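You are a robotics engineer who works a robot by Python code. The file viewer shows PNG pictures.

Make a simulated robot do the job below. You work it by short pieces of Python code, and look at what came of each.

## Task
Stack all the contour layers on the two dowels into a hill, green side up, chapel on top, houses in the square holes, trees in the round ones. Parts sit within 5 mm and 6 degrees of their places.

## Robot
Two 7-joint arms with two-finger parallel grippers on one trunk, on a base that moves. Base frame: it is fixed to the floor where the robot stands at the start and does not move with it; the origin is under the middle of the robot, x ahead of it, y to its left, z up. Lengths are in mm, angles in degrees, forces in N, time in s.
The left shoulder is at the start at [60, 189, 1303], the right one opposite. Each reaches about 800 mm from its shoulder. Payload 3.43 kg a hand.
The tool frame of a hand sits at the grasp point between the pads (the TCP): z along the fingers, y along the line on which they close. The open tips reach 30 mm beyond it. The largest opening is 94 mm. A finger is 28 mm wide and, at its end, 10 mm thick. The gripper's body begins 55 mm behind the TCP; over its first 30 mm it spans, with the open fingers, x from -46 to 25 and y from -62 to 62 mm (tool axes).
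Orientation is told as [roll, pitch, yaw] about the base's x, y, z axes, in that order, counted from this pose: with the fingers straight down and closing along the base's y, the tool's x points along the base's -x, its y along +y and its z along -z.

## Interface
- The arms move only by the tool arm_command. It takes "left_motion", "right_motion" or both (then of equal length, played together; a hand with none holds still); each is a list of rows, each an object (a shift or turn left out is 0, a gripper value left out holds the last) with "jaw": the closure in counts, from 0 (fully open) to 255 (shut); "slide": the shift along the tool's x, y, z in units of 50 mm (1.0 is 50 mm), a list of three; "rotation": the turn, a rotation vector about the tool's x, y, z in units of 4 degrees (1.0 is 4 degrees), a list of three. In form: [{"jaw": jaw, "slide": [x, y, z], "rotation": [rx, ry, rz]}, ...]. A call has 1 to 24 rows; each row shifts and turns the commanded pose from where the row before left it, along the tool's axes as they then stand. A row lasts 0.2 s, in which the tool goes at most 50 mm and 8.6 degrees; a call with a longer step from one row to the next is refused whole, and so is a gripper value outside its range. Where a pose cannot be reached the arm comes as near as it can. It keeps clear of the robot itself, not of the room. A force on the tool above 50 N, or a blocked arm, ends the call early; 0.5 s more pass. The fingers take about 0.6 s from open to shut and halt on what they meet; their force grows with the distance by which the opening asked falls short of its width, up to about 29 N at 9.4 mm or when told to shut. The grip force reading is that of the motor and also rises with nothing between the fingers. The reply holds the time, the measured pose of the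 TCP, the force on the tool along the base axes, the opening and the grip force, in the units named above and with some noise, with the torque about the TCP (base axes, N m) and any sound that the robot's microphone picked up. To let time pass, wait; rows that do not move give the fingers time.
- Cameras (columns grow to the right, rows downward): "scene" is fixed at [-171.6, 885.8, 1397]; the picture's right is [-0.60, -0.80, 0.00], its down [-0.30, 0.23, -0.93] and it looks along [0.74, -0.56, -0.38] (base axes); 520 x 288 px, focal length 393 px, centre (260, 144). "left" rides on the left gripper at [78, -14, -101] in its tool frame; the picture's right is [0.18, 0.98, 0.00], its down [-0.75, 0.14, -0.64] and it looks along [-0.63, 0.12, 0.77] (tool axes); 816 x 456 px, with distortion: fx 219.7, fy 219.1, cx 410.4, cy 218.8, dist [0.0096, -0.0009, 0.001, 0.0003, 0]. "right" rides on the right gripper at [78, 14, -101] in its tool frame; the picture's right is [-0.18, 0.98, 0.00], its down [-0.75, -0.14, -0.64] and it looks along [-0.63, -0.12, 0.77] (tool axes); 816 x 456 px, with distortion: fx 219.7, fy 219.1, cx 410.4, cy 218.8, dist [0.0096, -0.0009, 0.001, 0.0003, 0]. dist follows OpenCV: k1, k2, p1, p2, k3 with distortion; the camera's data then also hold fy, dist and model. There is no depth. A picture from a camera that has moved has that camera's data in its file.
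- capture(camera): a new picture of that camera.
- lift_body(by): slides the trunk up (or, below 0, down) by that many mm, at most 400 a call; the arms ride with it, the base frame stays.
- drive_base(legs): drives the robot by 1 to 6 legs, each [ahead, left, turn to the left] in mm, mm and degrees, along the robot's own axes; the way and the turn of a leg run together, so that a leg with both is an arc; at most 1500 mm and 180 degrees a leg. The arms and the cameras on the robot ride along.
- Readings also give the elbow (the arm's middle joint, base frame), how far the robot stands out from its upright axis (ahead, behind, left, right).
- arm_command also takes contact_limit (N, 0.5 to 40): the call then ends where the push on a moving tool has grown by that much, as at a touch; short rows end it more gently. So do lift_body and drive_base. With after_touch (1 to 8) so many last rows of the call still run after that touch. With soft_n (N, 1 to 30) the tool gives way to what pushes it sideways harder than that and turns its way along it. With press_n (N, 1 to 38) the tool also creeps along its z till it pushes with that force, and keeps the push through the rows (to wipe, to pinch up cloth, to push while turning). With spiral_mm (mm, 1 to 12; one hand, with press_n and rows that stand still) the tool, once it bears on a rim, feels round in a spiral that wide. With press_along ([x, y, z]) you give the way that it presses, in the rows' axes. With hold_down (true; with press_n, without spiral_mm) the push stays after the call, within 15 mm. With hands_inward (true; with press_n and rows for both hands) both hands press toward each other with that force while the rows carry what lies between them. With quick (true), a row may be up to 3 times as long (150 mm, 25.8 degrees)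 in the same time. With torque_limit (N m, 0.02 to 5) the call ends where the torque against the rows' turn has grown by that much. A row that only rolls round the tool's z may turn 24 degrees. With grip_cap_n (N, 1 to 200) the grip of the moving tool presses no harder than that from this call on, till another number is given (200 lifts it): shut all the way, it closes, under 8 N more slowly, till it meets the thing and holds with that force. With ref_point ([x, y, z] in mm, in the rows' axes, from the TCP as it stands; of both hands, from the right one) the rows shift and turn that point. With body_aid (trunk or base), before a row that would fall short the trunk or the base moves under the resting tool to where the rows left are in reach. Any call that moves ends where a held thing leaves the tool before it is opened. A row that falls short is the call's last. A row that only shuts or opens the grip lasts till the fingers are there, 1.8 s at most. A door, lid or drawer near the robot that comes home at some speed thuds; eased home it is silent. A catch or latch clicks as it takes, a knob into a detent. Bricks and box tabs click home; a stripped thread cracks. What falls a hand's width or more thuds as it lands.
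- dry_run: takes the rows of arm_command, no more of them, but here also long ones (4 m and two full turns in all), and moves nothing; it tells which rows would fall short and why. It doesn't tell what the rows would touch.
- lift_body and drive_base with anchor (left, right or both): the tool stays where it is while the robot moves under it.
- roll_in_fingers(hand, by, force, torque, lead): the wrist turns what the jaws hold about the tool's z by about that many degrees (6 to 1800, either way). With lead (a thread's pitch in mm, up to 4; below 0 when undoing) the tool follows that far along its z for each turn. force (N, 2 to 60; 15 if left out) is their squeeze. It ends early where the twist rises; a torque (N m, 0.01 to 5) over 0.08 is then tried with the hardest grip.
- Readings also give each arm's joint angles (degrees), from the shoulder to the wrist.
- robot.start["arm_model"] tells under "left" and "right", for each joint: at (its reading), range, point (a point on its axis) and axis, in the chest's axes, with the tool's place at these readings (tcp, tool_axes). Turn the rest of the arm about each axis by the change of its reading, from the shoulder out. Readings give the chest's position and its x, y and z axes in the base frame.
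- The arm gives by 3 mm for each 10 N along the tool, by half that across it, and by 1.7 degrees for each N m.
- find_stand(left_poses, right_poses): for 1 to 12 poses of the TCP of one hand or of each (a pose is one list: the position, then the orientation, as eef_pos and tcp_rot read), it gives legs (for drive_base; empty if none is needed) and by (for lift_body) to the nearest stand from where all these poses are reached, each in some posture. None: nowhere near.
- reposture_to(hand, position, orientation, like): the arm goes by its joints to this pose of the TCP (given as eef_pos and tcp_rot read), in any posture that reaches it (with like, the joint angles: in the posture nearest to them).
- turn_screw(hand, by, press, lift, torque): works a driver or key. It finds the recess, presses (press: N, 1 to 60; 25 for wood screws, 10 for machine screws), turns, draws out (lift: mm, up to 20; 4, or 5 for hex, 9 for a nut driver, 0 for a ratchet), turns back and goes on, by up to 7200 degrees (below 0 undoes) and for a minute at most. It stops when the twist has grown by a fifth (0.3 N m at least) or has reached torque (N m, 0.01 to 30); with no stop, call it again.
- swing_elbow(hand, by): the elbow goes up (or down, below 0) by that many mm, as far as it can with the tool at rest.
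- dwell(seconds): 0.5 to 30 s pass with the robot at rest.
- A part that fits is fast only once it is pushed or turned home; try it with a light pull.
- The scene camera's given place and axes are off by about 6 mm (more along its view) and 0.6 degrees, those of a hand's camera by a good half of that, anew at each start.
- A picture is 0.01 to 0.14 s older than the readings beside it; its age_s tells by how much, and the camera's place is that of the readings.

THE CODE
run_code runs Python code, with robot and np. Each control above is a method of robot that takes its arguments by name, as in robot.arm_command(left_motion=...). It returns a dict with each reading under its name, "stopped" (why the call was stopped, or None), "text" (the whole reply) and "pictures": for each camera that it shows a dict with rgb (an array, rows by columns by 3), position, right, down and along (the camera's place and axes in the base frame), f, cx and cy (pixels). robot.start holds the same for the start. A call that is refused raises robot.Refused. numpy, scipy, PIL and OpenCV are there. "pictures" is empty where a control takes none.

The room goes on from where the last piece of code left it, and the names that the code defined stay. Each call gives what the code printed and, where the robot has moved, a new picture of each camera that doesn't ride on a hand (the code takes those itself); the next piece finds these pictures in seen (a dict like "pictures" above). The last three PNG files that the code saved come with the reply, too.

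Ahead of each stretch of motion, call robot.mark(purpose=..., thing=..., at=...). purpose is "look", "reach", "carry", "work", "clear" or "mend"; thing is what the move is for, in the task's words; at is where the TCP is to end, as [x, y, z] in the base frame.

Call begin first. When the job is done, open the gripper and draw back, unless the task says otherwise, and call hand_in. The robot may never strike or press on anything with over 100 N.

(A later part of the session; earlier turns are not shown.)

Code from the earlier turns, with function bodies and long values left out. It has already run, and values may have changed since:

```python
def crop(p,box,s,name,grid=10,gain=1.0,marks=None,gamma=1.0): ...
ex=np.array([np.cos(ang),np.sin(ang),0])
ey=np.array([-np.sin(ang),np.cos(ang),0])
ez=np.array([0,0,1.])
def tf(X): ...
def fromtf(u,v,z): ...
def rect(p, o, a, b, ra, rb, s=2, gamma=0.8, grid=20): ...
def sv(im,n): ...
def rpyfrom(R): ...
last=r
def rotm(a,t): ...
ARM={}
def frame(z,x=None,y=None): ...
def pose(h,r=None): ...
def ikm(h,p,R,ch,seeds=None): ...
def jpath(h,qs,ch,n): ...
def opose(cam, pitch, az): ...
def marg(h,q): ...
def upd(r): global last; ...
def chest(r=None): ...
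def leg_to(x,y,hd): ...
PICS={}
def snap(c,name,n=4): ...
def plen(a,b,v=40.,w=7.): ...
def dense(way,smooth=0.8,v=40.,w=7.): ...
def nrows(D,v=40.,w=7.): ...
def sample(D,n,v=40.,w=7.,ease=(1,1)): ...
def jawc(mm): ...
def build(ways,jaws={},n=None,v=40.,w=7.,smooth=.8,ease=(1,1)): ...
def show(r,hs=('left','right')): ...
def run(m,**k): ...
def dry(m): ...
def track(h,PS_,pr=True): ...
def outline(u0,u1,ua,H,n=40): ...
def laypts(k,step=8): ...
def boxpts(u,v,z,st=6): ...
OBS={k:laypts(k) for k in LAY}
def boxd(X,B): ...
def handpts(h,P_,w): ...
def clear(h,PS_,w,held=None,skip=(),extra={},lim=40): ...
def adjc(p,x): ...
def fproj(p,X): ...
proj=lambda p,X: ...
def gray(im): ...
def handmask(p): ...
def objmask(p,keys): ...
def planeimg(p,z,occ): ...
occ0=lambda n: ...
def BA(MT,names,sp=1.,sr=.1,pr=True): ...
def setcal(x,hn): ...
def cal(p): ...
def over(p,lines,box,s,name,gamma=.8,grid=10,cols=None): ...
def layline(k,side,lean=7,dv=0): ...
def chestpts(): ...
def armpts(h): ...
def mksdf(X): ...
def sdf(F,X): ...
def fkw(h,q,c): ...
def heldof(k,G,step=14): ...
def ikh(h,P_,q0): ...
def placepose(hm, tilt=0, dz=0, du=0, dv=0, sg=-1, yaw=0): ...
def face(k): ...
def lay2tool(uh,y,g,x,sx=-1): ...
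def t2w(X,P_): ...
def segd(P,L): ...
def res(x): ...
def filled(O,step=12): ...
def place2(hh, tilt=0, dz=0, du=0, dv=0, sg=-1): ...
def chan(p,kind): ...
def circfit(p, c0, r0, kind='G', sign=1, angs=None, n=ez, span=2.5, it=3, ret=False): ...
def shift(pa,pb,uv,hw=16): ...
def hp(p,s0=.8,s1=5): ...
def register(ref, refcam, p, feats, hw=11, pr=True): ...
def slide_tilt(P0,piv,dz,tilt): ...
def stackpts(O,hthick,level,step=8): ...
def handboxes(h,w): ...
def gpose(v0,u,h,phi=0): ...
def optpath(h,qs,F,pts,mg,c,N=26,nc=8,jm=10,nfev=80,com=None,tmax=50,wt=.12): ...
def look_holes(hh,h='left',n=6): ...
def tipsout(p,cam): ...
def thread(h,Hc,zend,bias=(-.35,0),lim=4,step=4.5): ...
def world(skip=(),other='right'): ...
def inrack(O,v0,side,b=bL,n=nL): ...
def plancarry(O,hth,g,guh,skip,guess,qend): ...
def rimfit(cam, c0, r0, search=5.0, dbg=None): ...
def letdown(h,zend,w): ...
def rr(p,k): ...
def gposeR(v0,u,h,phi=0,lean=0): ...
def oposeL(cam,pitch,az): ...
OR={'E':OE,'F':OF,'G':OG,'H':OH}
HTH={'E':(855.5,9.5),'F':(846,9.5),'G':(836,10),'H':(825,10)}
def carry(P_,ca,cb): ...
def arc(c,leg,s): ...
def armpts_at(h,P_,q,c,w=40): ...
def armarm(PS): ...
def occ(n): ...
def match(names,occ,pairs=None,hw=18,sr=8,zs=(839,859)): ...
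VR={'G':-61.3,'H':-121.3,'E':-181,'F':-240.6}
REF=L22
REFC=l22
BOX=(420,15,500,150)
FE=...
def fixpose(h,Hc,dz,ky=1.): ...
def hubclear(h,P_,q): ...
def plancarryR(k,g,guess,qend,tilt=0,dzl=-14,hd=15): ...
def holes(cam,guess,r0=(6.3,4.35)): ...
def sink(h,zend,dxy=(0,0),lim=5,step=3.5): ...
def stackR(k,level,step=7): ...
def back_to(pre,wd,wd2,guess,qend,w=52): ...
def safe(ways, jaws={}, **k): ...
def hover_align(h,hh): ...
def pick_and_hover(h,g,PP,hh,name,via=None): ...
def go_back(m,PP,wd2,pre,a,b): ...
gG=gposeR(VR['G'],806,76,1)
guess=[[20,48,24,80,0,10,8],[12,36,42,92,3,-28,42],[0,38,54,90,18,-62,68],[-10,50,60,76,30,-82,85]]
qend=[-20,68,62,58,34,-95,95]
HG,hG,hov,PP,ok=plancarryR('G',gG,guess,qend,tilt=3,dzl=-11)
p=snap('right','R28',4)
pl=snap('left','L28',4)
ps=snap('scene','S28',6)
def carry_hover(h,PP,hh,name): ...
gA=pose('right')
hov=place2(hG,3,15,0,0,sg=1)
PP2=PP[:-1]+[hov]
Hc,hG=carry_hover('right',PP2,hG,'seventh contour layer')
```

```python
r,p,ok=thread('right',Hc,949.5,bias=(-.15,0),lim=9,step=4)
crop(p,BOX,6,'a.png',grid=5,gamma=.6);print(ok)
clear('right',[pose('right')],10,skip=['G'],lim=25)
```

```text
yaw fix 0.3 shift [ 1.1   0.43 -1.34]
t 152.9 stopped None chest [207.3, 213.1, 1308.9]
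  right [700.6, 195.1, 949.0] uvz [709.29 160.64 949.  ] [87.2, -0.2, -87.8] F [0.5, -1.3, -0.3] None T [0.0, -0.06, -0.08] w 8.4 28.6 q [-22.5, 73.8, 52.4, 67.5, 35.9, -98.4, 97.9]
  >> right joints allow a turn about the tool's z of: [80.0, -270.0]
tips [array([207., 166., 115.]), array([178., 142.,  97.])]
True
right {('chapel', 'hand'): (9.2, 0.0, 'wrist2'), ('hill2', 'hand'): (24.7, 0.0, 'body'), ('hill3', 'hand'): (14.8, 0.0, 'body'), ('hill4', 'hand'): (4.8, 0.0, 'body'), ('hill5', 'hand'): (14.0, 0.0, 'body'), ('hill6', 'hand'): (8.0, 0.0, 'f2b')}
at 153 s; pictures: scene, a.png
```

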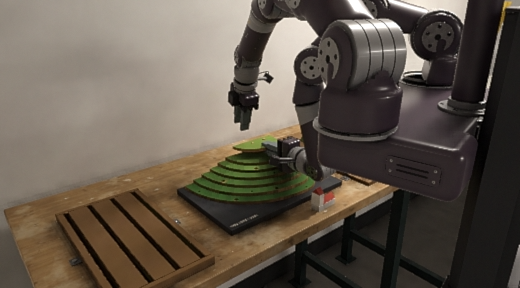

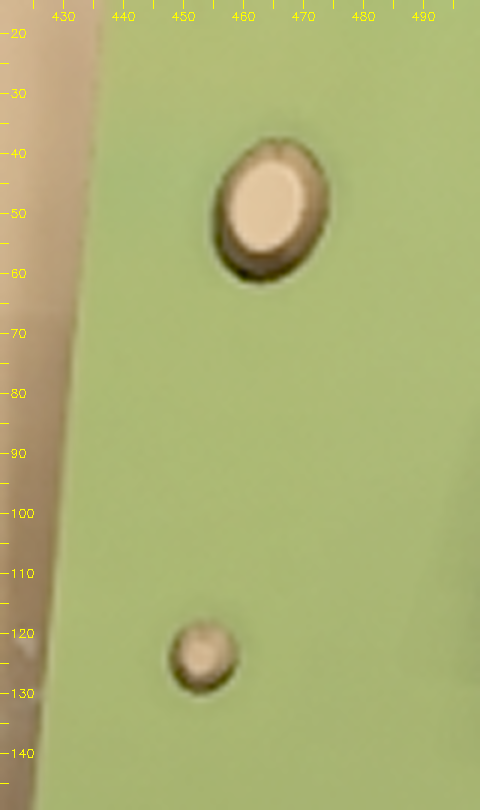

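```python
robot.mark(purpose='clear',thing='seventh contour layer',at=list(pose('right')[0]))
r=letdown('right',949,21)
p=snap('left','tmp',3);crop(p,(400,0,700,240),4,'a.png',grid=10,gamma=.7)
ps=snap('scene','tmp',6);crop(ps,(215,115,305,175),10,'c.png',grid=5,gamma=.7)
OBS['hill7']=stackR('G',7,4);OBS.pop('G',None)
gH=gposeR(VR['H'],801,51,0);preH=(gH[0]+ez*50,gH[1])
P0=pose('right');wd=(P0[0]-ex*27+ez*2,P0[1]);wd2=(P0[0]-ex*33+ez*26-ey*10,P0[1])
m,PPb,ok=back_to(preH,wd,wd2,guess[::-1],[17,62,14,67,0,36,-11],w=24);print(ok)
```

```text
t 153.8 stopped None chest [207.2, 213.2, 1308.9]
  right [700.5, 194.9, 949.0] uvz [709.18 160.45 949.  ] [86.9, 0.0, -87.9] F [-0.7, -2.2, -1.1] [-0.36, -0.25, -1.43] T [0.01, 0.05, -0.01] w 21.6 1.2 q [-22.5, 73.5, 52.5, 67.7, 35.9, -98.2, 97.9]
  >> right joints allow a turn about the tool's z of: [80.0, -270.0]
[[ -26.   66.   60.   73.   39. -101.  102.  676.  150.  975.   31.]
 [ -12.   52.   61.   88.   22.  -92.   85.  691.  118.  990.   45.]
 [  -0.   44.   56.   95.    9.  -74.   67.  712.   86.  989.   51.]
 [   8.   41.   48.   96.    3.  -52.   51.  733.   51.  982.   62.]
 [  15.   43.   40.   93.    0.  -29.   35.  753.   12.  975.   71.]
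 [  20.   48.   31.   85.   -0.   -6.   18.  772.  -29.  969.   88.]
 [  25.   57.   22.   75.    1.   16.    0.  787.  -75.  964.   63.]
 [  30.   71.   11.   60.   -0.   39.  -17.  801. -121.  960.   57.]]
every row is in reach
hub [(np.float64(17.0), np.float64(17.5)), (np.float64(17.0), np.float64(17.4)), (np.float64(17.4), np.float64(17.7)), (np.float64(21.5), np.float64(20.6)), (np.float64(31.7), np.float64(30.8)), (np.float64(42.3), np.float64(42.4))]
right {('hill3', 'hand'): (15.1, 0.0, 'body'), ('hill4', 'hand'): (5.1, 0.0, 'body'), ('hill5', 'hand'): (11.1, 0.0, 'f2b'), ('hill6', 'hand'): (1.2, 0.0, 'f2b'), ('hill7', 'hand'): (-4.2, 0.0, 'f2')}
right {('H', 'hand'): (28.4, 21.0, 'f1'), ('chapel', 'hand'): (34.5, 0.0, 'wrist2'), ('hill4', 'hand'): (37.2, 0.0, 'body'), ('hill5', 'hand'): (37.1, 0.0, 'f2b'), ('hill6', 'hand'): (31.3, 0.0, 'f2b'), ('hill7', 'hand'): (25.7, 0.0, 'f2')}
True
at 154 s; pictures: scene, a.png, c.png
```

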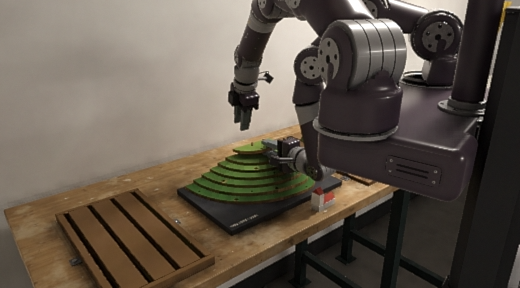

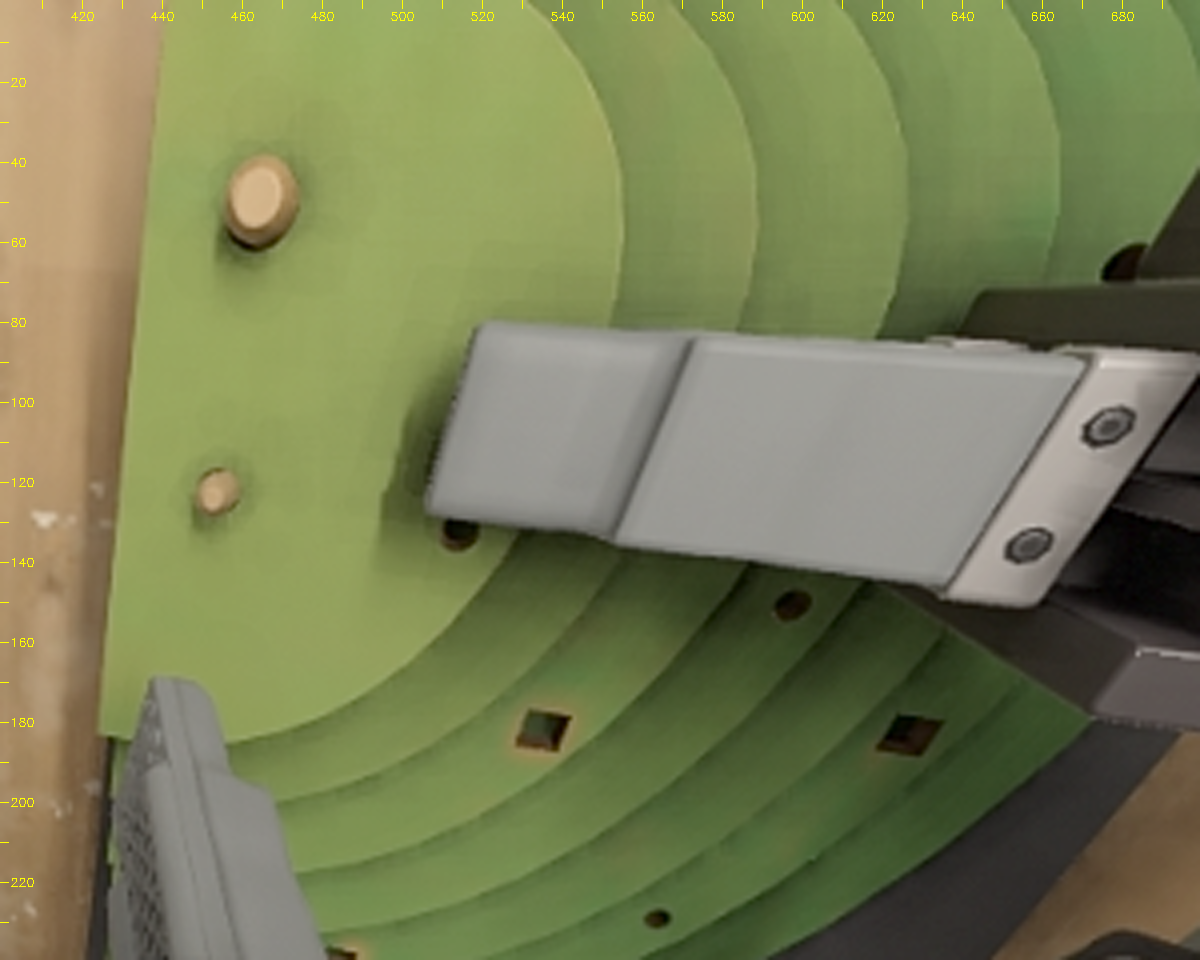

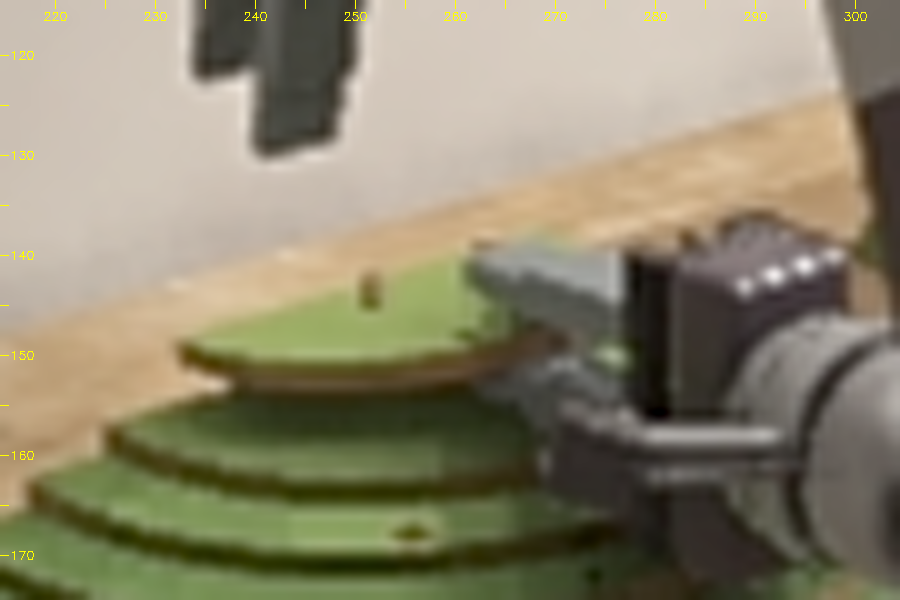

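```python
go_back(m,PPb,wd2,preH,'seventh contour layer','eighth contour layer')
pl=snap('left','L29',6);crop(pl,(400,0,700,240),4,'a.png',grid=10,gamma=.7)
pr_=snap('right','R29',6);c=cal(pr_)
over(c,[inrack(OR['H'],VR['H'],s,ez,ey) for s in (-5,5)],(300,0,520,220),5,'b.png',gamma=.7)
ps=snap('scene','S29',8);crop(ps,(215,115,335,185),9,'c.png',grid=5,gamma=.7)
```

```text
t 155.2 stopped None chest [207.0, 213.1, 1308.9]
  right [668.3, 182.0, 976.7] uvz [676.39 149.14 976.7 ] [86.8, -0.1, -87.8] F [-0.2, 0.5, -1.0] None T [0.03, 0.01, -0.01] w 21.0 0.1 q [-25.2, 66.2, 58.2, 75.4, 39.2, -102.5, 102.3]
  >> right joints allow a turn about the tool's z of: [70.0, -280.0]
t 160.1 stopped None chest [207.9, 211.9, 1307.2]
  right [805.3, -82.6, 958.8] uvz [ 800.3  -121.84  958.8 ] [0.3, -0.3, 2.8] F [0.1, -0.2, -0.2] None T [0.04, 0.02, -0.01] w 38.3 0.0 q [29.7, 69.4, 10.8, 61.7, 0.6, 37.7, -17.8]
  >> right joints allow a turn about the tool's z of: [190.0, -150.0]
at 160 s; pictures: scene, a.png, b.png, c.png
```

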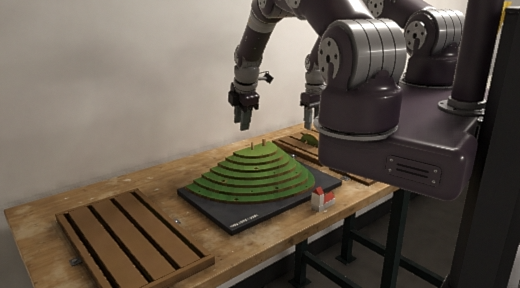

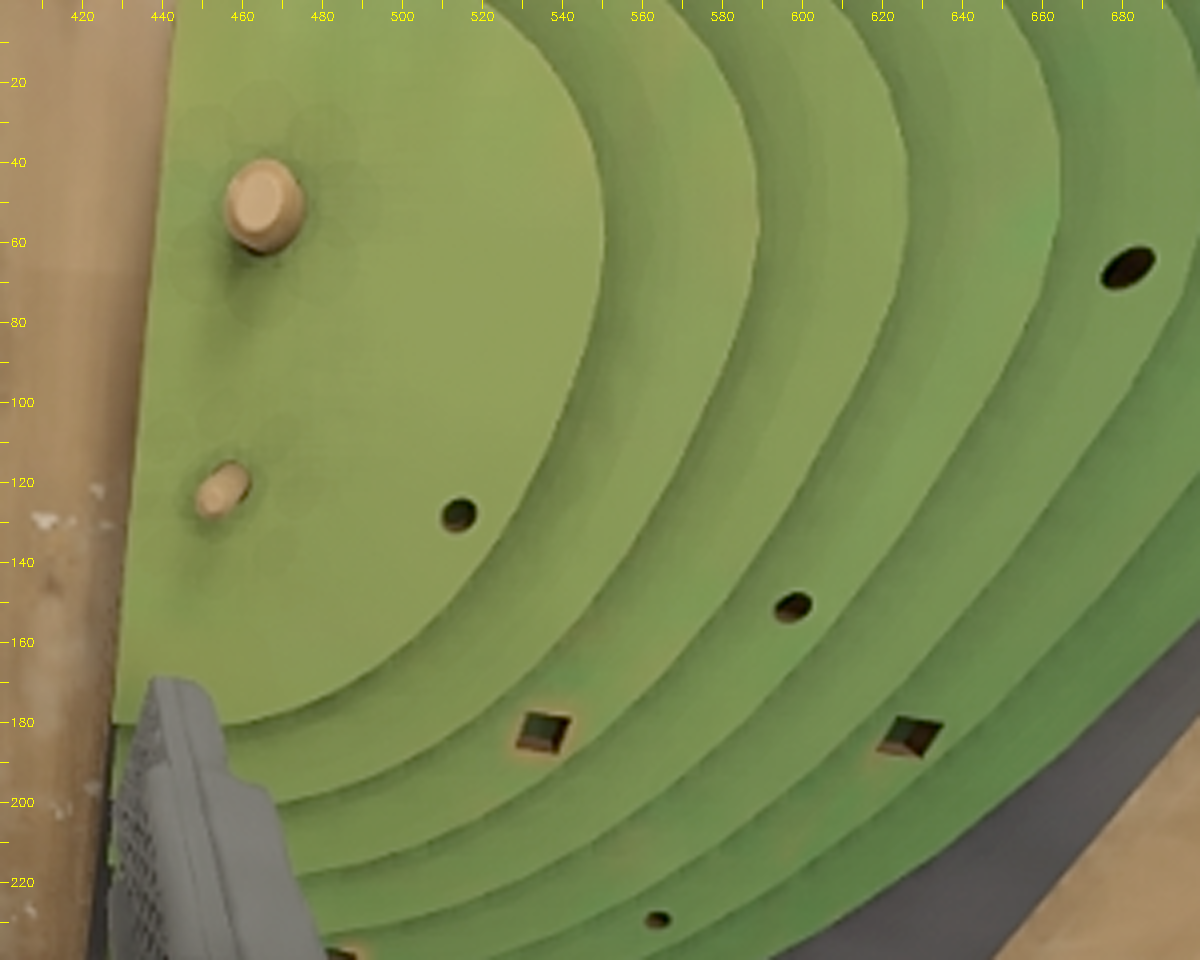

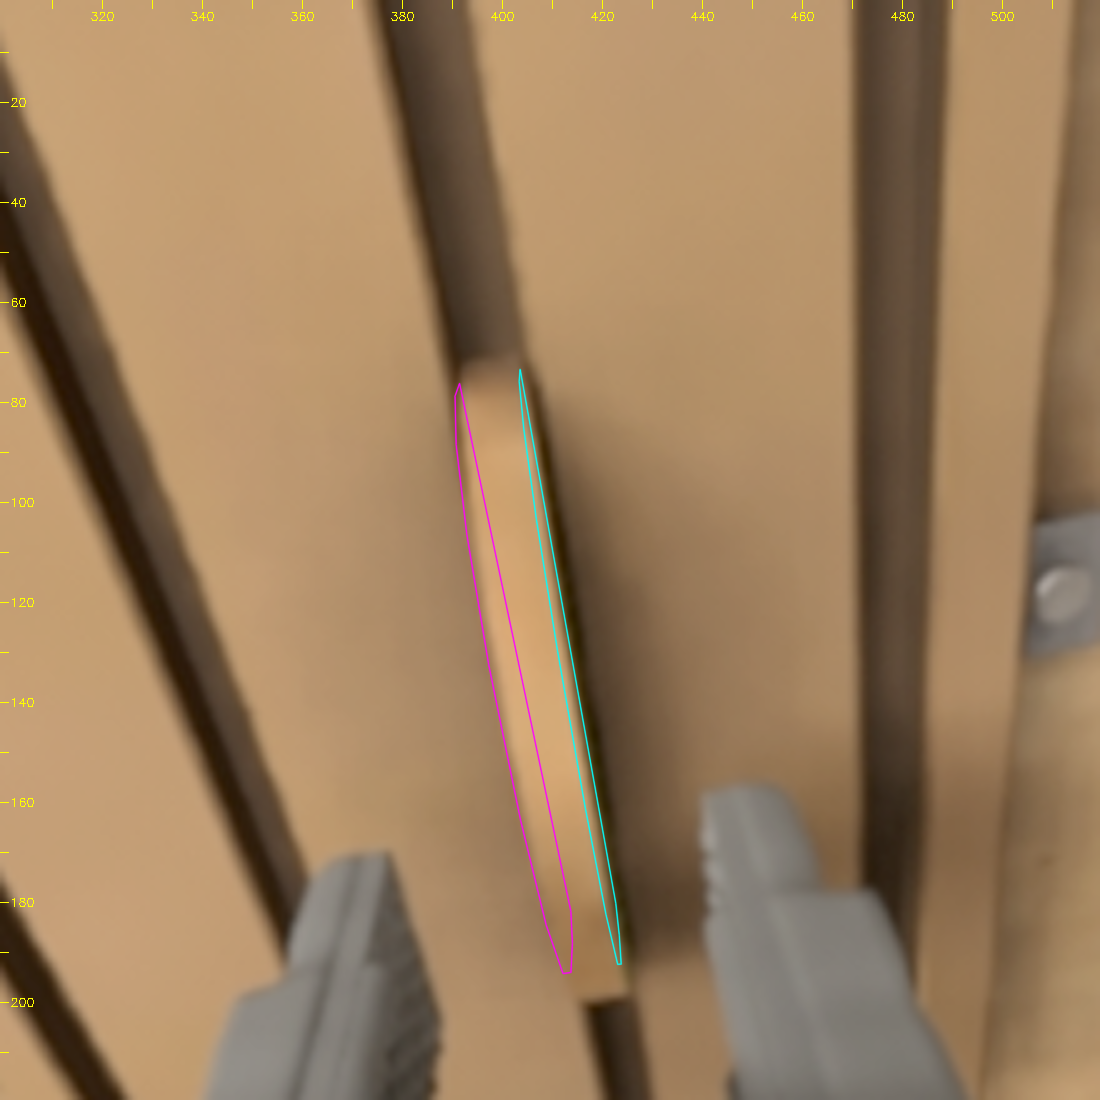

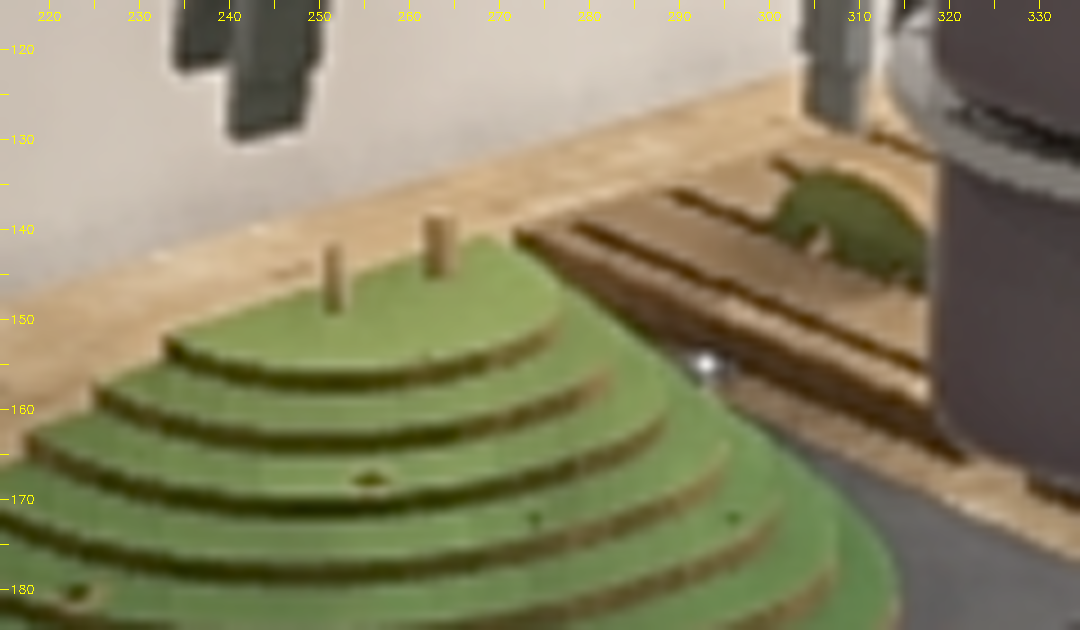

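```python
VR['H']=-120.8
gH=gposeR(VR['H'],801,54,0)
guessH=[[26,54,20,74,0,20,-2],[20,42,34,88,0,-10,22],[10,36,48,92,8,-45,52],[-2,42,58,85,18,-72,76]]
HH,hH,hov,PP,ok=plancarryR('H',gH,guessH,qend,tilt=5,dzl=-7)
print(ok,hH,tf(hov[0]))
for k in ('hill4','hill5','hill6','hill7'):
    X=tf(OBS[k]);print(k,X.min(0),X.max(0))
cam=register(REF,REFC,PICS['L29'],FE)
im=rect(cam,fromtf(0,0,909.8),ex,ey,(640,720),(100,220),8,grid=10);sv(im,'a.png')
```

```text
low [[735.17 152.29 955.13]] hub, wrist to chapel (np.float64(38.3), np.float64(42.3))
right {('dowels', 'hand'): (9.3, 0.0, 'f1'), ('hill3', 'hand'): (23.2, 0.0, 'body'), ('hill4', 'hand'): (13.3, 0.0, 'body'), ('hill5', 'hand'): (2.4, 0.0, 'body'), ('hill6', 'hand'): (12.2, 0.0, 'f2b'), ('hill7', 'hand'): (2.3, 0.0, 'f2b')}
[[  30.   72.   10.   60.   -0.   39.  -17.  801. -121.  951.   24.]
 [  27.   64.   15.   67.    1.   28.   -7.  804.  -99.  966.   34.]
 [  25.   57.   20.   74.    1.   17.    4.  805.  -77.  976.   40.]
 [  22.   51.   26.   79.    0.    5.   15.  805.  -54.  985.   45.]
 [  20.   46.   31.   84.   -0.   -8.   26.  802.  -32.  993.   56.]
 [  17.   42.   37.   87.    0.  -20.   36.  799.  -10. 1000.   45.]
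 [  14.   39.   42.   89.    2.  -33.   46.  794.   11. 1007.   36.]
 [  11.   38.   48.   89.    4.  -46.   55.  789.   31. 1013.   34.]
 [   7.   39.   53.   88.    7.  -58.   64.  783.   51. 1017.   39.]
 [   3.   41.   57.   85.   11.  -70.   73.  774.   69. 1016.   36.]
 [  -1.   46.   62.   80.   15.  -82.   81.  758.   86. 1007.   30.]
 [  -6.   53.   66.   72.   19.  -92.   90.  736.  100.  992.   23.]]
every row is in reach
right {('dowels', 'hand'): (10.6, 23.5, 'f2'), ('chapel', 'hand'): (47.5, 24.0, 'wrist2'), ('table', 'held'): (44.2, 0.0), ('racks', 'held'): (23.0, 0.0), ('hill3', 'hand'): (45.1, 24.0, 'body'), ('hill4', 'hand'): (35.2, 24.0, 'body'), ('hill5', 'hand'): (24.3, 24.0, 'body'), ('hill6', 'hand'): (22.3, 24.0, 'body'), ('hill7', 'hand'): (24.2, 24.0, 'f2b'), ('larm', 'hand'): (32.2, 24.0, 'f1'), ('hill2', 'held'): (47.8, 10.5), ('hill3', 'held'): (43.4, 11.5), ('hill4', 'held'): (38.4, 12.0), ('hill5', 'held'): (36.9, 13.0), ('hill6', 'held'): (36.0, 13.5), ('hill7', 'held'): (33.2, 14.5), ('dowels', 'held'): (14.1, 24.0), ('larm', 'held'): (22.4, 24.0)}
True [[-24.  -0.  44.]
 [ 24.  -0.  44.]] [[735.17 152.29 977.13]]
hill4 [639.1  61.  899. ] [801.1 323.  899. ]
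hill5 [666.3  74.5 909.8] [801.3 292.5 909.8]
hill6 [693.3  86.  919.8] [801.3 263.  919.8]
hill7 [718.8  94.  929.8] [801.8 233.  929.8]
reg 21 [-0.91 -1.02  0.71 -0.02  0.03  0.05] rms px 0.063
at 160 s; pictures: scene, a.png
```

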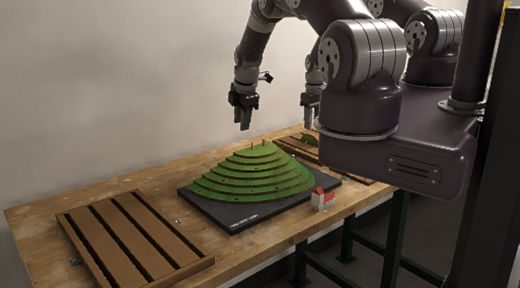

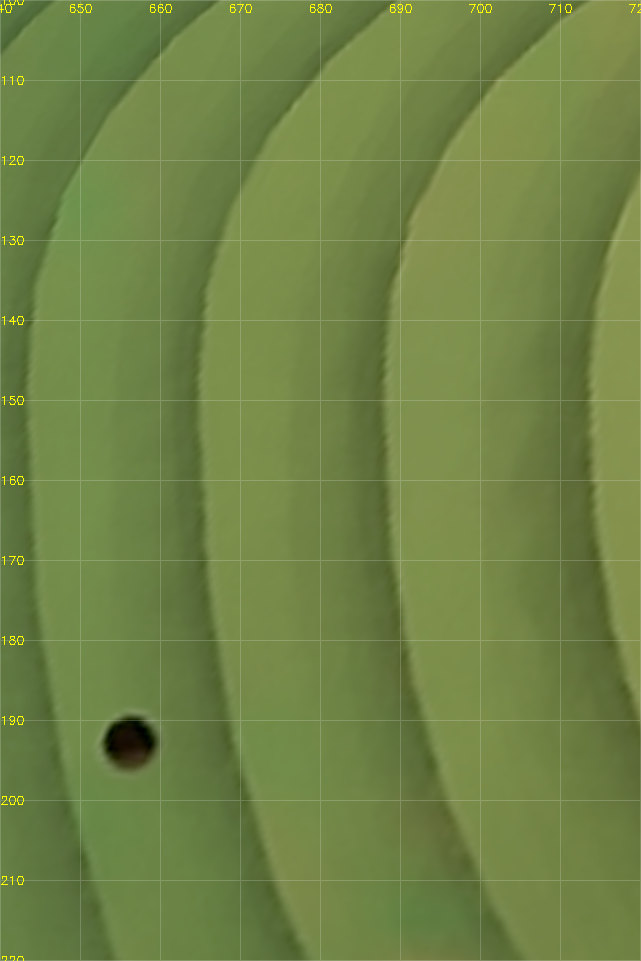

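```python
robot.mark(purpose='reach',thing='eighth contour layer',at=list(gH[0]))
m,PS=build({'right':[gH]},v=24,smooth=.5);m['right_motion']+=[dict(jaw=255)]
r=run(m);print('planned',tf(gH[0]))
Hc=None
if not r['stopped'] and 7<r['right_grip_width']<11:
    PICS['grasp']=snap('right','grasp',2)
    gA=pose('right')
    hH=(inrack(np.array([HTH['H'],(HTH['H'][0]-48,HTH['H'][1])]),VR['H'],0,ez,ey)-gA[0])@gA[1];print(hH);hH[:,1]=0
    hov=place2(hH,5,16,0,0,sg=1)
    if abs(hH[0,2]-44)<5:Hc,hH=carry_hover('right',PP[:-1]+[hov],hH,'eighth contour layer')
```

```text
t 161.6 stopped None chest [208.0, 211.9, 1307.2]
  right [805.4, -80.7, 912.0] uvz [ 800.5  -119.95  912.  ] [0.1, 0.1, 2.8] F [-0.3, -0.1, 0.3] None T [0.0, -0.03, 0.02] w 8.5 29.0 q [29.5, 77.9, 9.8, 55.0, -0.1, 37.2, -17.0]
  >> right joints allow a turn about the tool's z of: [190.0, -150.0]
planned [[ 801.  -120.8  913. ]]
[[-24.58  -0.93  42.96]
 [ 23.42  -0.93  43.04]]
21
t 167.0 stopped None chest [206.6, 213.2, 1308.5]
  right [728.8, 189.3, 976.4] uvz [737.18 153.47 976.4 ] [85.4, -0.4, -87.4] F [-0.3, -0.4, -0.2] None T [0.0, 0.03, 0.01] w 8.5 29.1 q [-17.4, 64.1, 56.4, 69.2, 30.0, -93.9, 94.5]
  >> right joints allow a turn about the tool's z of: [80.0, -270.0]
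[[736.18 152.79 978.05]] [ 85.     0.01 -87.59]
reg 14 [-0.64 -0.39  0.74  0.02  0.04  0.02] rms px 0.128
holes top z 977.8 expected 976.1 r [6.34, 4.26] fit [0.12, 0.13] offset thick [ 3.34 -1.92] thin [ 3.24 -1.92]
holes in tool [[-27.3, -0.2, 45.2], [20.7, 0.2, 45.3]]
yaw fix -0.12 shift [ -3.29   1.92 -10.48]
t 168.0 stopped None chest [206.5, 213.3, 1308.5]
  right [727.5, 191.0, 965.3] uvz [735.96 155.23 965.3 ] [85.4, -0.4, -87.4] F [0.1, -0.1, -0.7] None T [-0.01, -0.01, -0.02] w 8.5 28.9 q [-18.1, 66.8, 55.9, 67.1, 30.7, -93.9, 94.6]
  >> right joints allow a turn about the tool's z of: [80.0, -270.0]
reg 14 [-0.5  -0.35  0.79  0.02  0.01  0.02] rms px 0.087
holes top z 967.1 expected 964.7 r [6.27, 4.21] fit [0.12, 0.13] offset thick [ 0.63 -0.3 ] thin [ 0.45 -0.3 ]
at 168 s; pictures: scene, a.png, h.png, b.png
```

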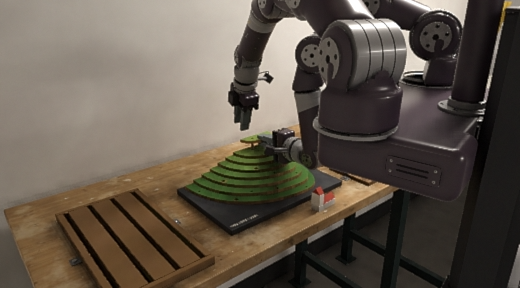

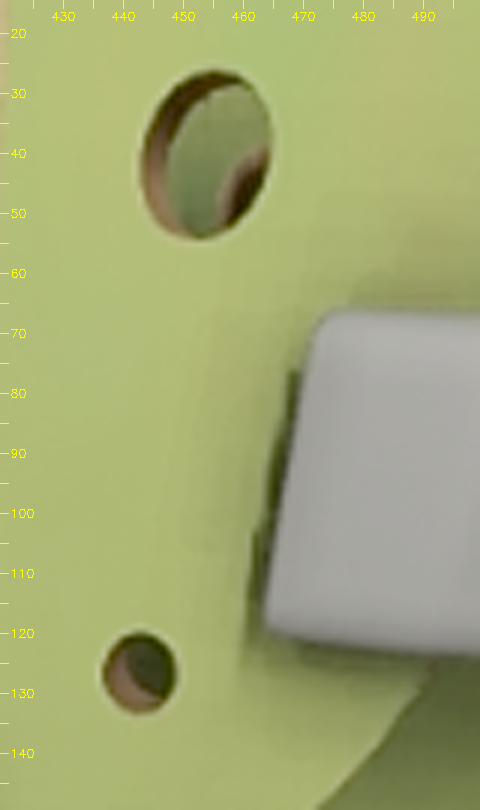

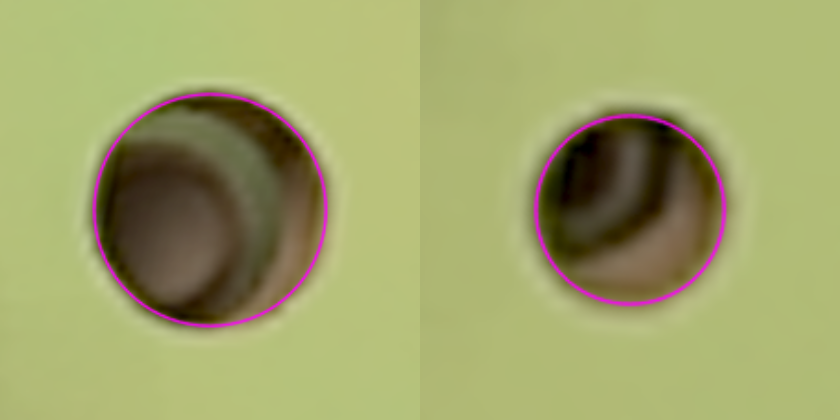

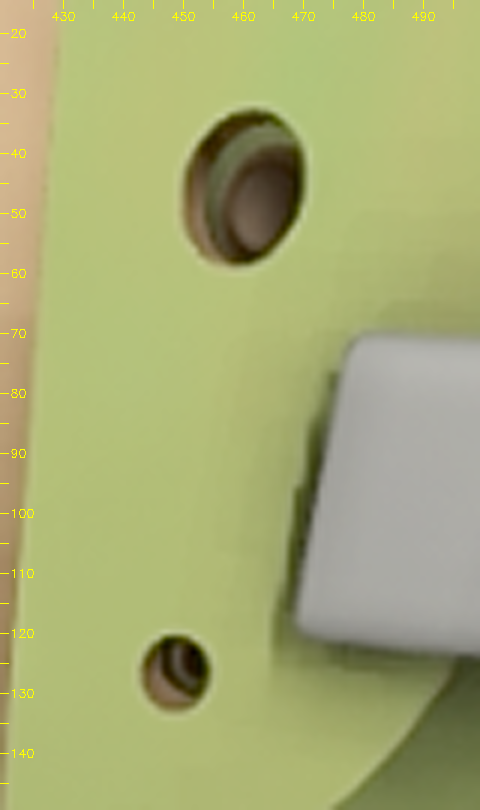

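```python
r,p,ok=thread('right',Hc,954.6,bias=(.05,0),lim=9,step=3.5)
crop(p,BOX,6,'a.png',grid=5,gamma=.6);print(ok)
clear('right',[pose('right')],9,skip=['H'],lim=25)
try:Hc2,p=look_holes(hH,'right')
except Exception as e:print(e)
ps=snap('scene','tmp',6);crop(ps,(215,115,305,175),10,'c.png',grid=5,gamma=.7)
```

```text
yaw fix -0.21 shift [-0.54  0.3  -0.81]
t 169.3 stopped None chest [206.9, 213.4, 1308.5]
  right [725.2, 190.4, 956.1] uvz [733.64 154.75 956.1 ] [85.4, -0.4, -87.9] F [3.1, -0.6, 0.4] None T [-0.03, -0.09, -0.02] w 8.5 28.8 q [-18.5, 69.3, 55.2, 64.9, 31.5, -93.6, 94.6]
  >> right joints allow a turn about the tool's z of: [80.0, -270.0]
tips [array([174., 136.,  94.]), array([143., 114.,  80.])]
True
right {('dowels', 'hand'): (9.8, 0.0, 'f1'), ('chapel', 'hand'): (24.6, 0.0, 'wrist2'), ('hill3', 'hand'): (23.5, 0.0, 'body'), ('hill4', 'hand'): (13.6, 0.0, 'body'), ('hill5', 'hand'): (2.7, 0.0, 'body'), ('hill6', 'hand'): (15.6, 0.0, 'f2b'), ('hill7', 'hand'): (5.6, 0.0, 'f2b')}
reg 15 [-0.72 -0.4   1.05  0.01  0.01  0.03] rms px 0.107
holes top z 956.6 expected 955.5 r [6.25, 4.22] fit [0.12, 0.12] offset thick [ 0.1  -0.41] thin [ 0.34 -0.41]
at 169 s; pictures: scene, a.png, h.png, c.png
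```

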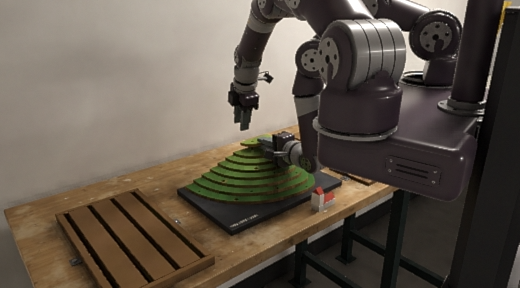

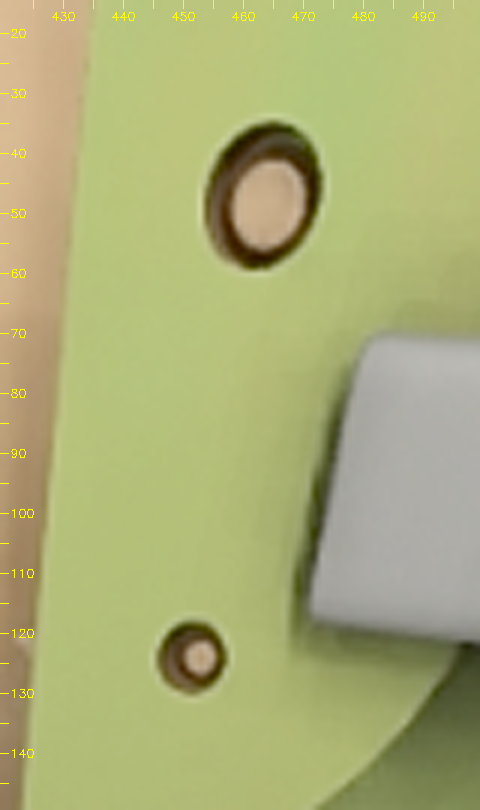

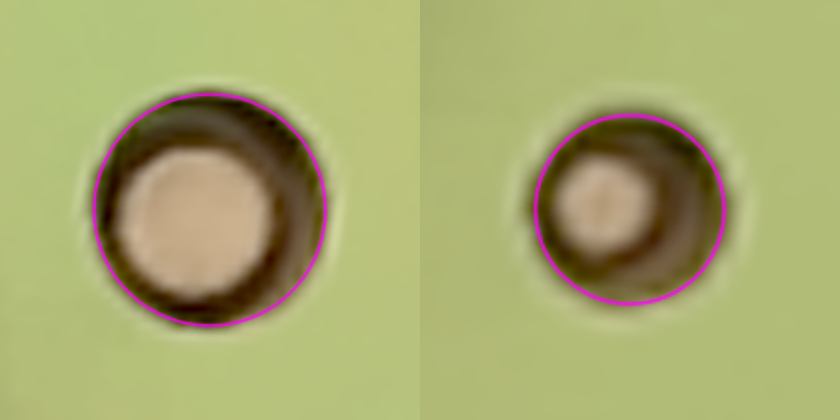

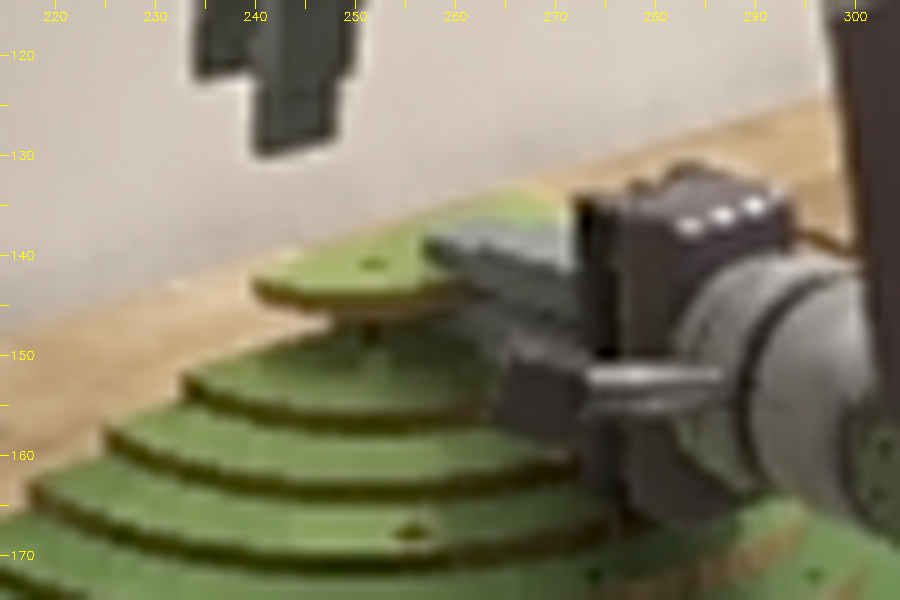

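```python
robot.mark(purpose='clear',thing='eighth contour layer',at=list(pose('right')[0]))
r=run({'right_motion':[dict(jaw=jawc(14)),dict(jaw=jawc(17))]})
p=snap('left','tmp',3);crop(p,(400,0,600,200),5,'a.png',grid=10,gamma=.7)
crop(PICS['L21'],(0,0,816,456),2,'b.png',grid=20,gamma=.7)
ps=snap('scene','tmp',6);crop(ps,(215,115,345,225),8,'c.png',grid=5,gamma=.7)
```

```text
t 170.7 stopped None chest [206.7, 213.4, 1308.5]
  right [724.7, 190.8, 955.1] uvz [733.16 155.17 955.1 ] [85.2, -0.4, -87.8] F [-0.1, 0.4, -1.1] [0.21, -0.07, -3.59] T [-0.01, 0.03, 0.02] w 16.6 0.6 q [-18.5, 69.4, 55.3, 64.9, 31.5, -93.5, 94.7]
  >> right joints allow a turn about the tool's z of: [80.0, -270.0]
at 171 s; pictures: scene, a.png, b.png, c.png
```

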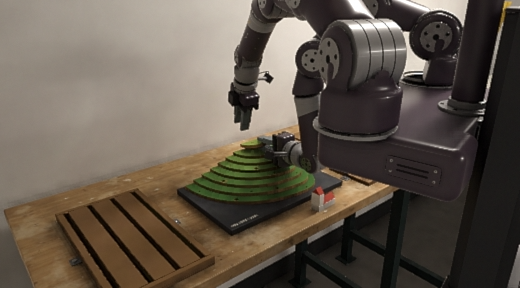

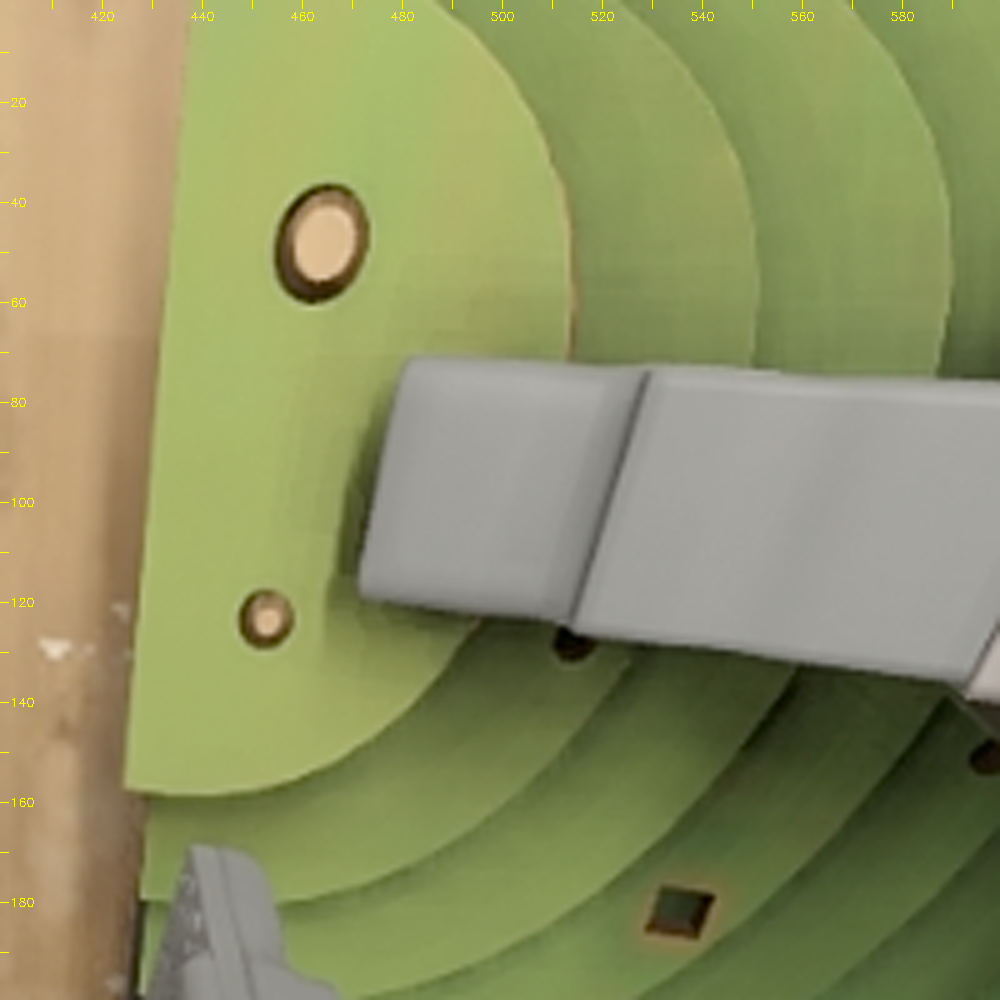

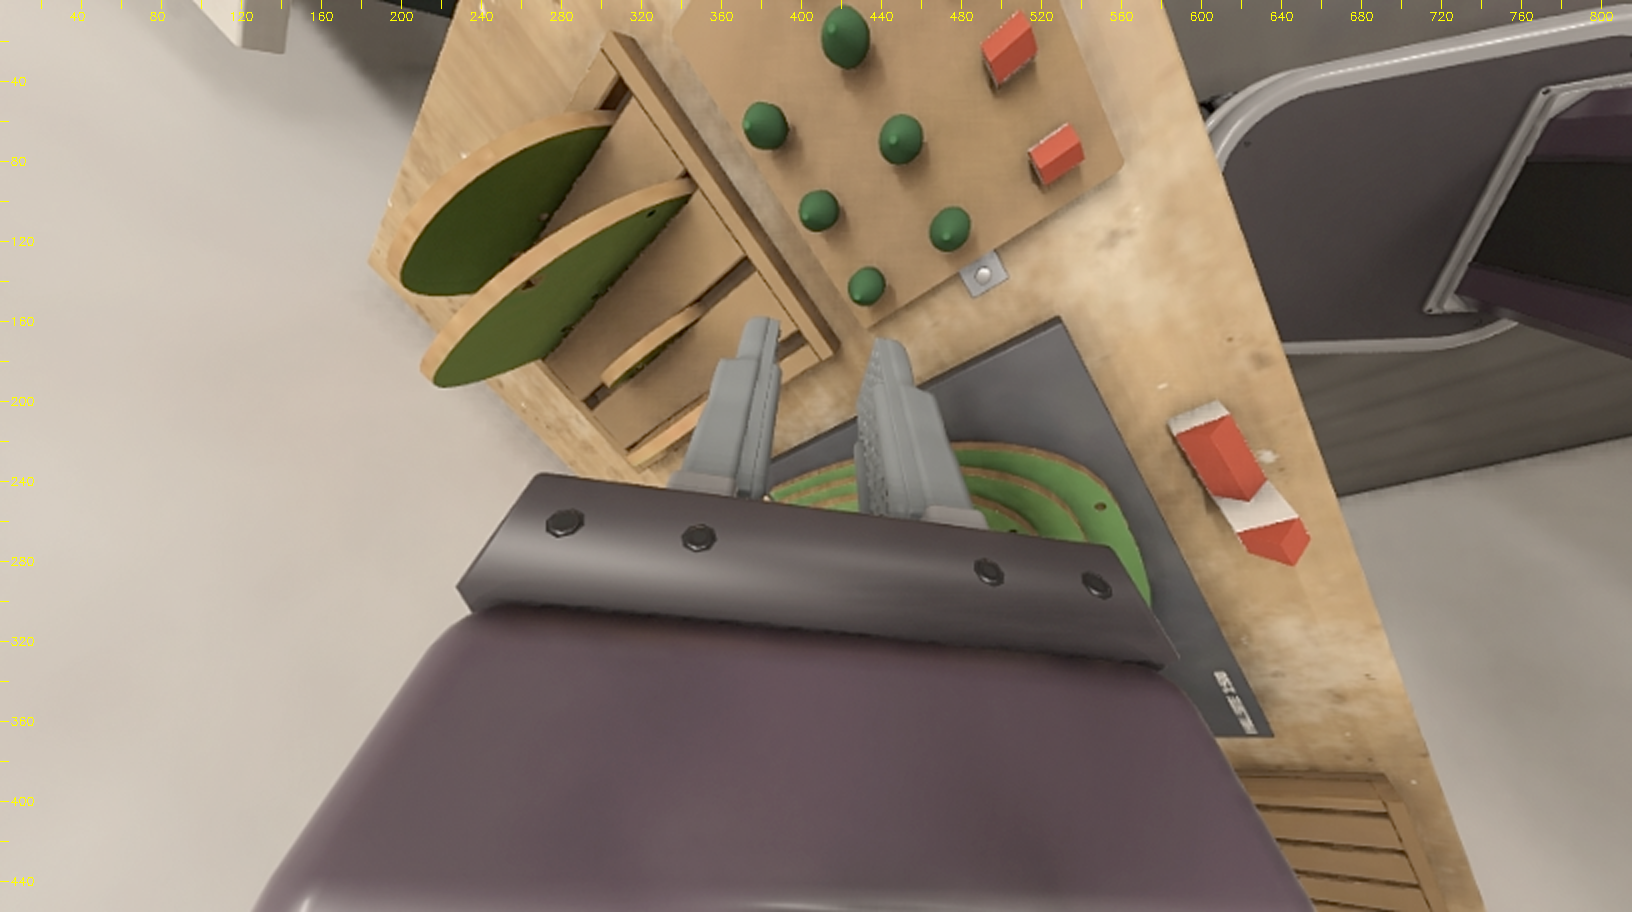

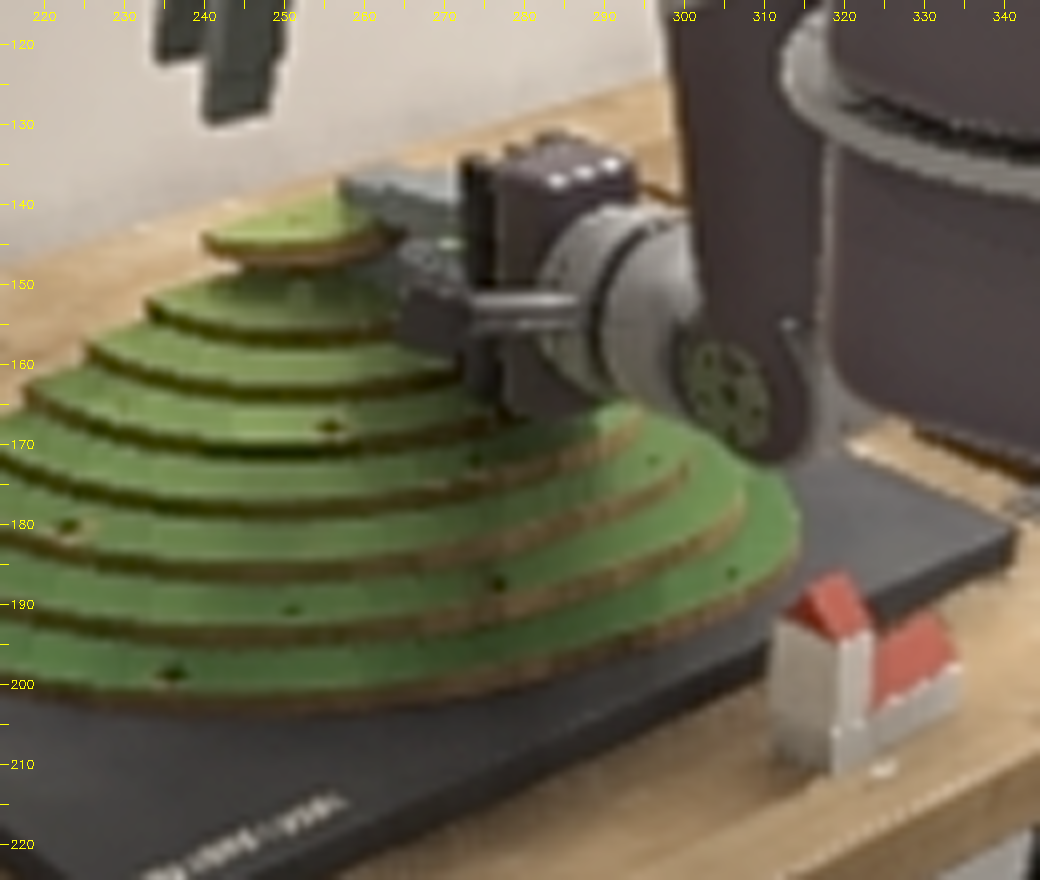

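```python
OBS['hill8']=stackR('H',8,4);OBS.pop('H',None)
print(ARM['left']['rg'],ARM['right']['rg'])
P0=pose('right');print(P0[1].round(2))
def yawp(P_,p,a,pitch=0):
    R=rotm(ez,np.radians(a))@rotm(ey,np.radians(pitch))@P_[1];return np.array(p,float),R
for (u,v,z,a,pt) in [(735,60,965,50,5),(725,70,965,45,5),(715,60,960,45,8)]:
    ob=yawp(P0,fromtf(u,v,z),a,pt);q=ikh('right',ob,last['right_joint angles']);cpos=ob[0]+ob[1]@np.array([78,14,-101.])
    print(q.round(0),'cam',tf(cpos)[0].round(0));clear('right',[ob],17,lim=45)
gC=(fromtf(497,149,874),frame(-ez,x=-ey))
for P_ in (gC,(gC[0]+ez*70,gC[1]),(fromtf(720,152,1060),gC[1]),(fromtf(779,152,974),gC[1])):
    q=ikh('left',P_,last['left_joint angles']);print(q.round(0))
```

```text
[[-129.  129.]
 [ -18.  155.]
 [ -26.   95.]
 [   2.  147.]
 [-164.  164.]
 [-115.   55.]
 [-172.  172.]] [[-129.  129.]
 [ -18.  155.]
 [ -26.   95.]
 [   2.  147.]
 [-164.  164.]
 [-115.   55.]
 [-172.  172.]]
[[-0.04  0.08  1.  ]
 [ 1.    0.01  0.04]
 [-0.01  1.   -0.08]]
[ 36.  68.  47.  64. -73. -80.  90.] cam [612.  37. 995.]
right {('dowels', 'hand'): (42.7, 0.0, 'f1'), ('hill4', 'hand'): (41.3, 0.0, 'f2b'), ('hill5', 'hand'): (31.9, 0.0, 'f2'), ('hill6', 'hand'): (22.8, 0.0, 'f2'), ('hill7', 'hand'): (19.1, 0.0, 'f2'), ('hill8', 'hand'): (31.6, 0.0, 'f2')}
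[ 33.  66.  51.  67. -65. -82.  86.] cam [601.  58. 995.]
right {('dowels', 'hand'): (41.5, 0.0, 'f1'), ('hill4', 'hand'): (41.3, 0.0, 'f2b'), ('hill5', 'hand'): (31.6, 0.0, 'f2b'), ('hill6', 'hand'): (21.8, 0.0, 'f2'), ('hill7', 'hand'): (16.3, 0.0, 'f2'), ('hill8', 'hand'): (29.1, 0.0, 'f2')}
[ 36.  64.  52.  69. -67. -79.  85.] cam [592.  49. 995.]
right {('trees', 'hand'): (43.5, 0.0, 'body'), ('hill4', 'hand'): (36.3, 0.0, 'f2'), ('hill5', 'hand'): (25.4, 0.0, 'f2'), ('hill6', 'hand'): (21.2, 0.0, 'f2'), ('hill7', 'hand'): (26.9, 0.0, 'f2'), ('hill8', 'hand'): (42.5, 0.0, 'f2')}
[-56.  55.  45.  70.   0.  10. 133.]
[-56.  41.  46.  79.   0.  14. 133.]
[-39.  74. -12.  66.   0.  53. 117.]
IK short 19.983400956369373 3.9603550827088307
[-37.  98. -24.  49.   0.  53. 114.]
at 171 s; pictures: none, as the robot has not moved
```

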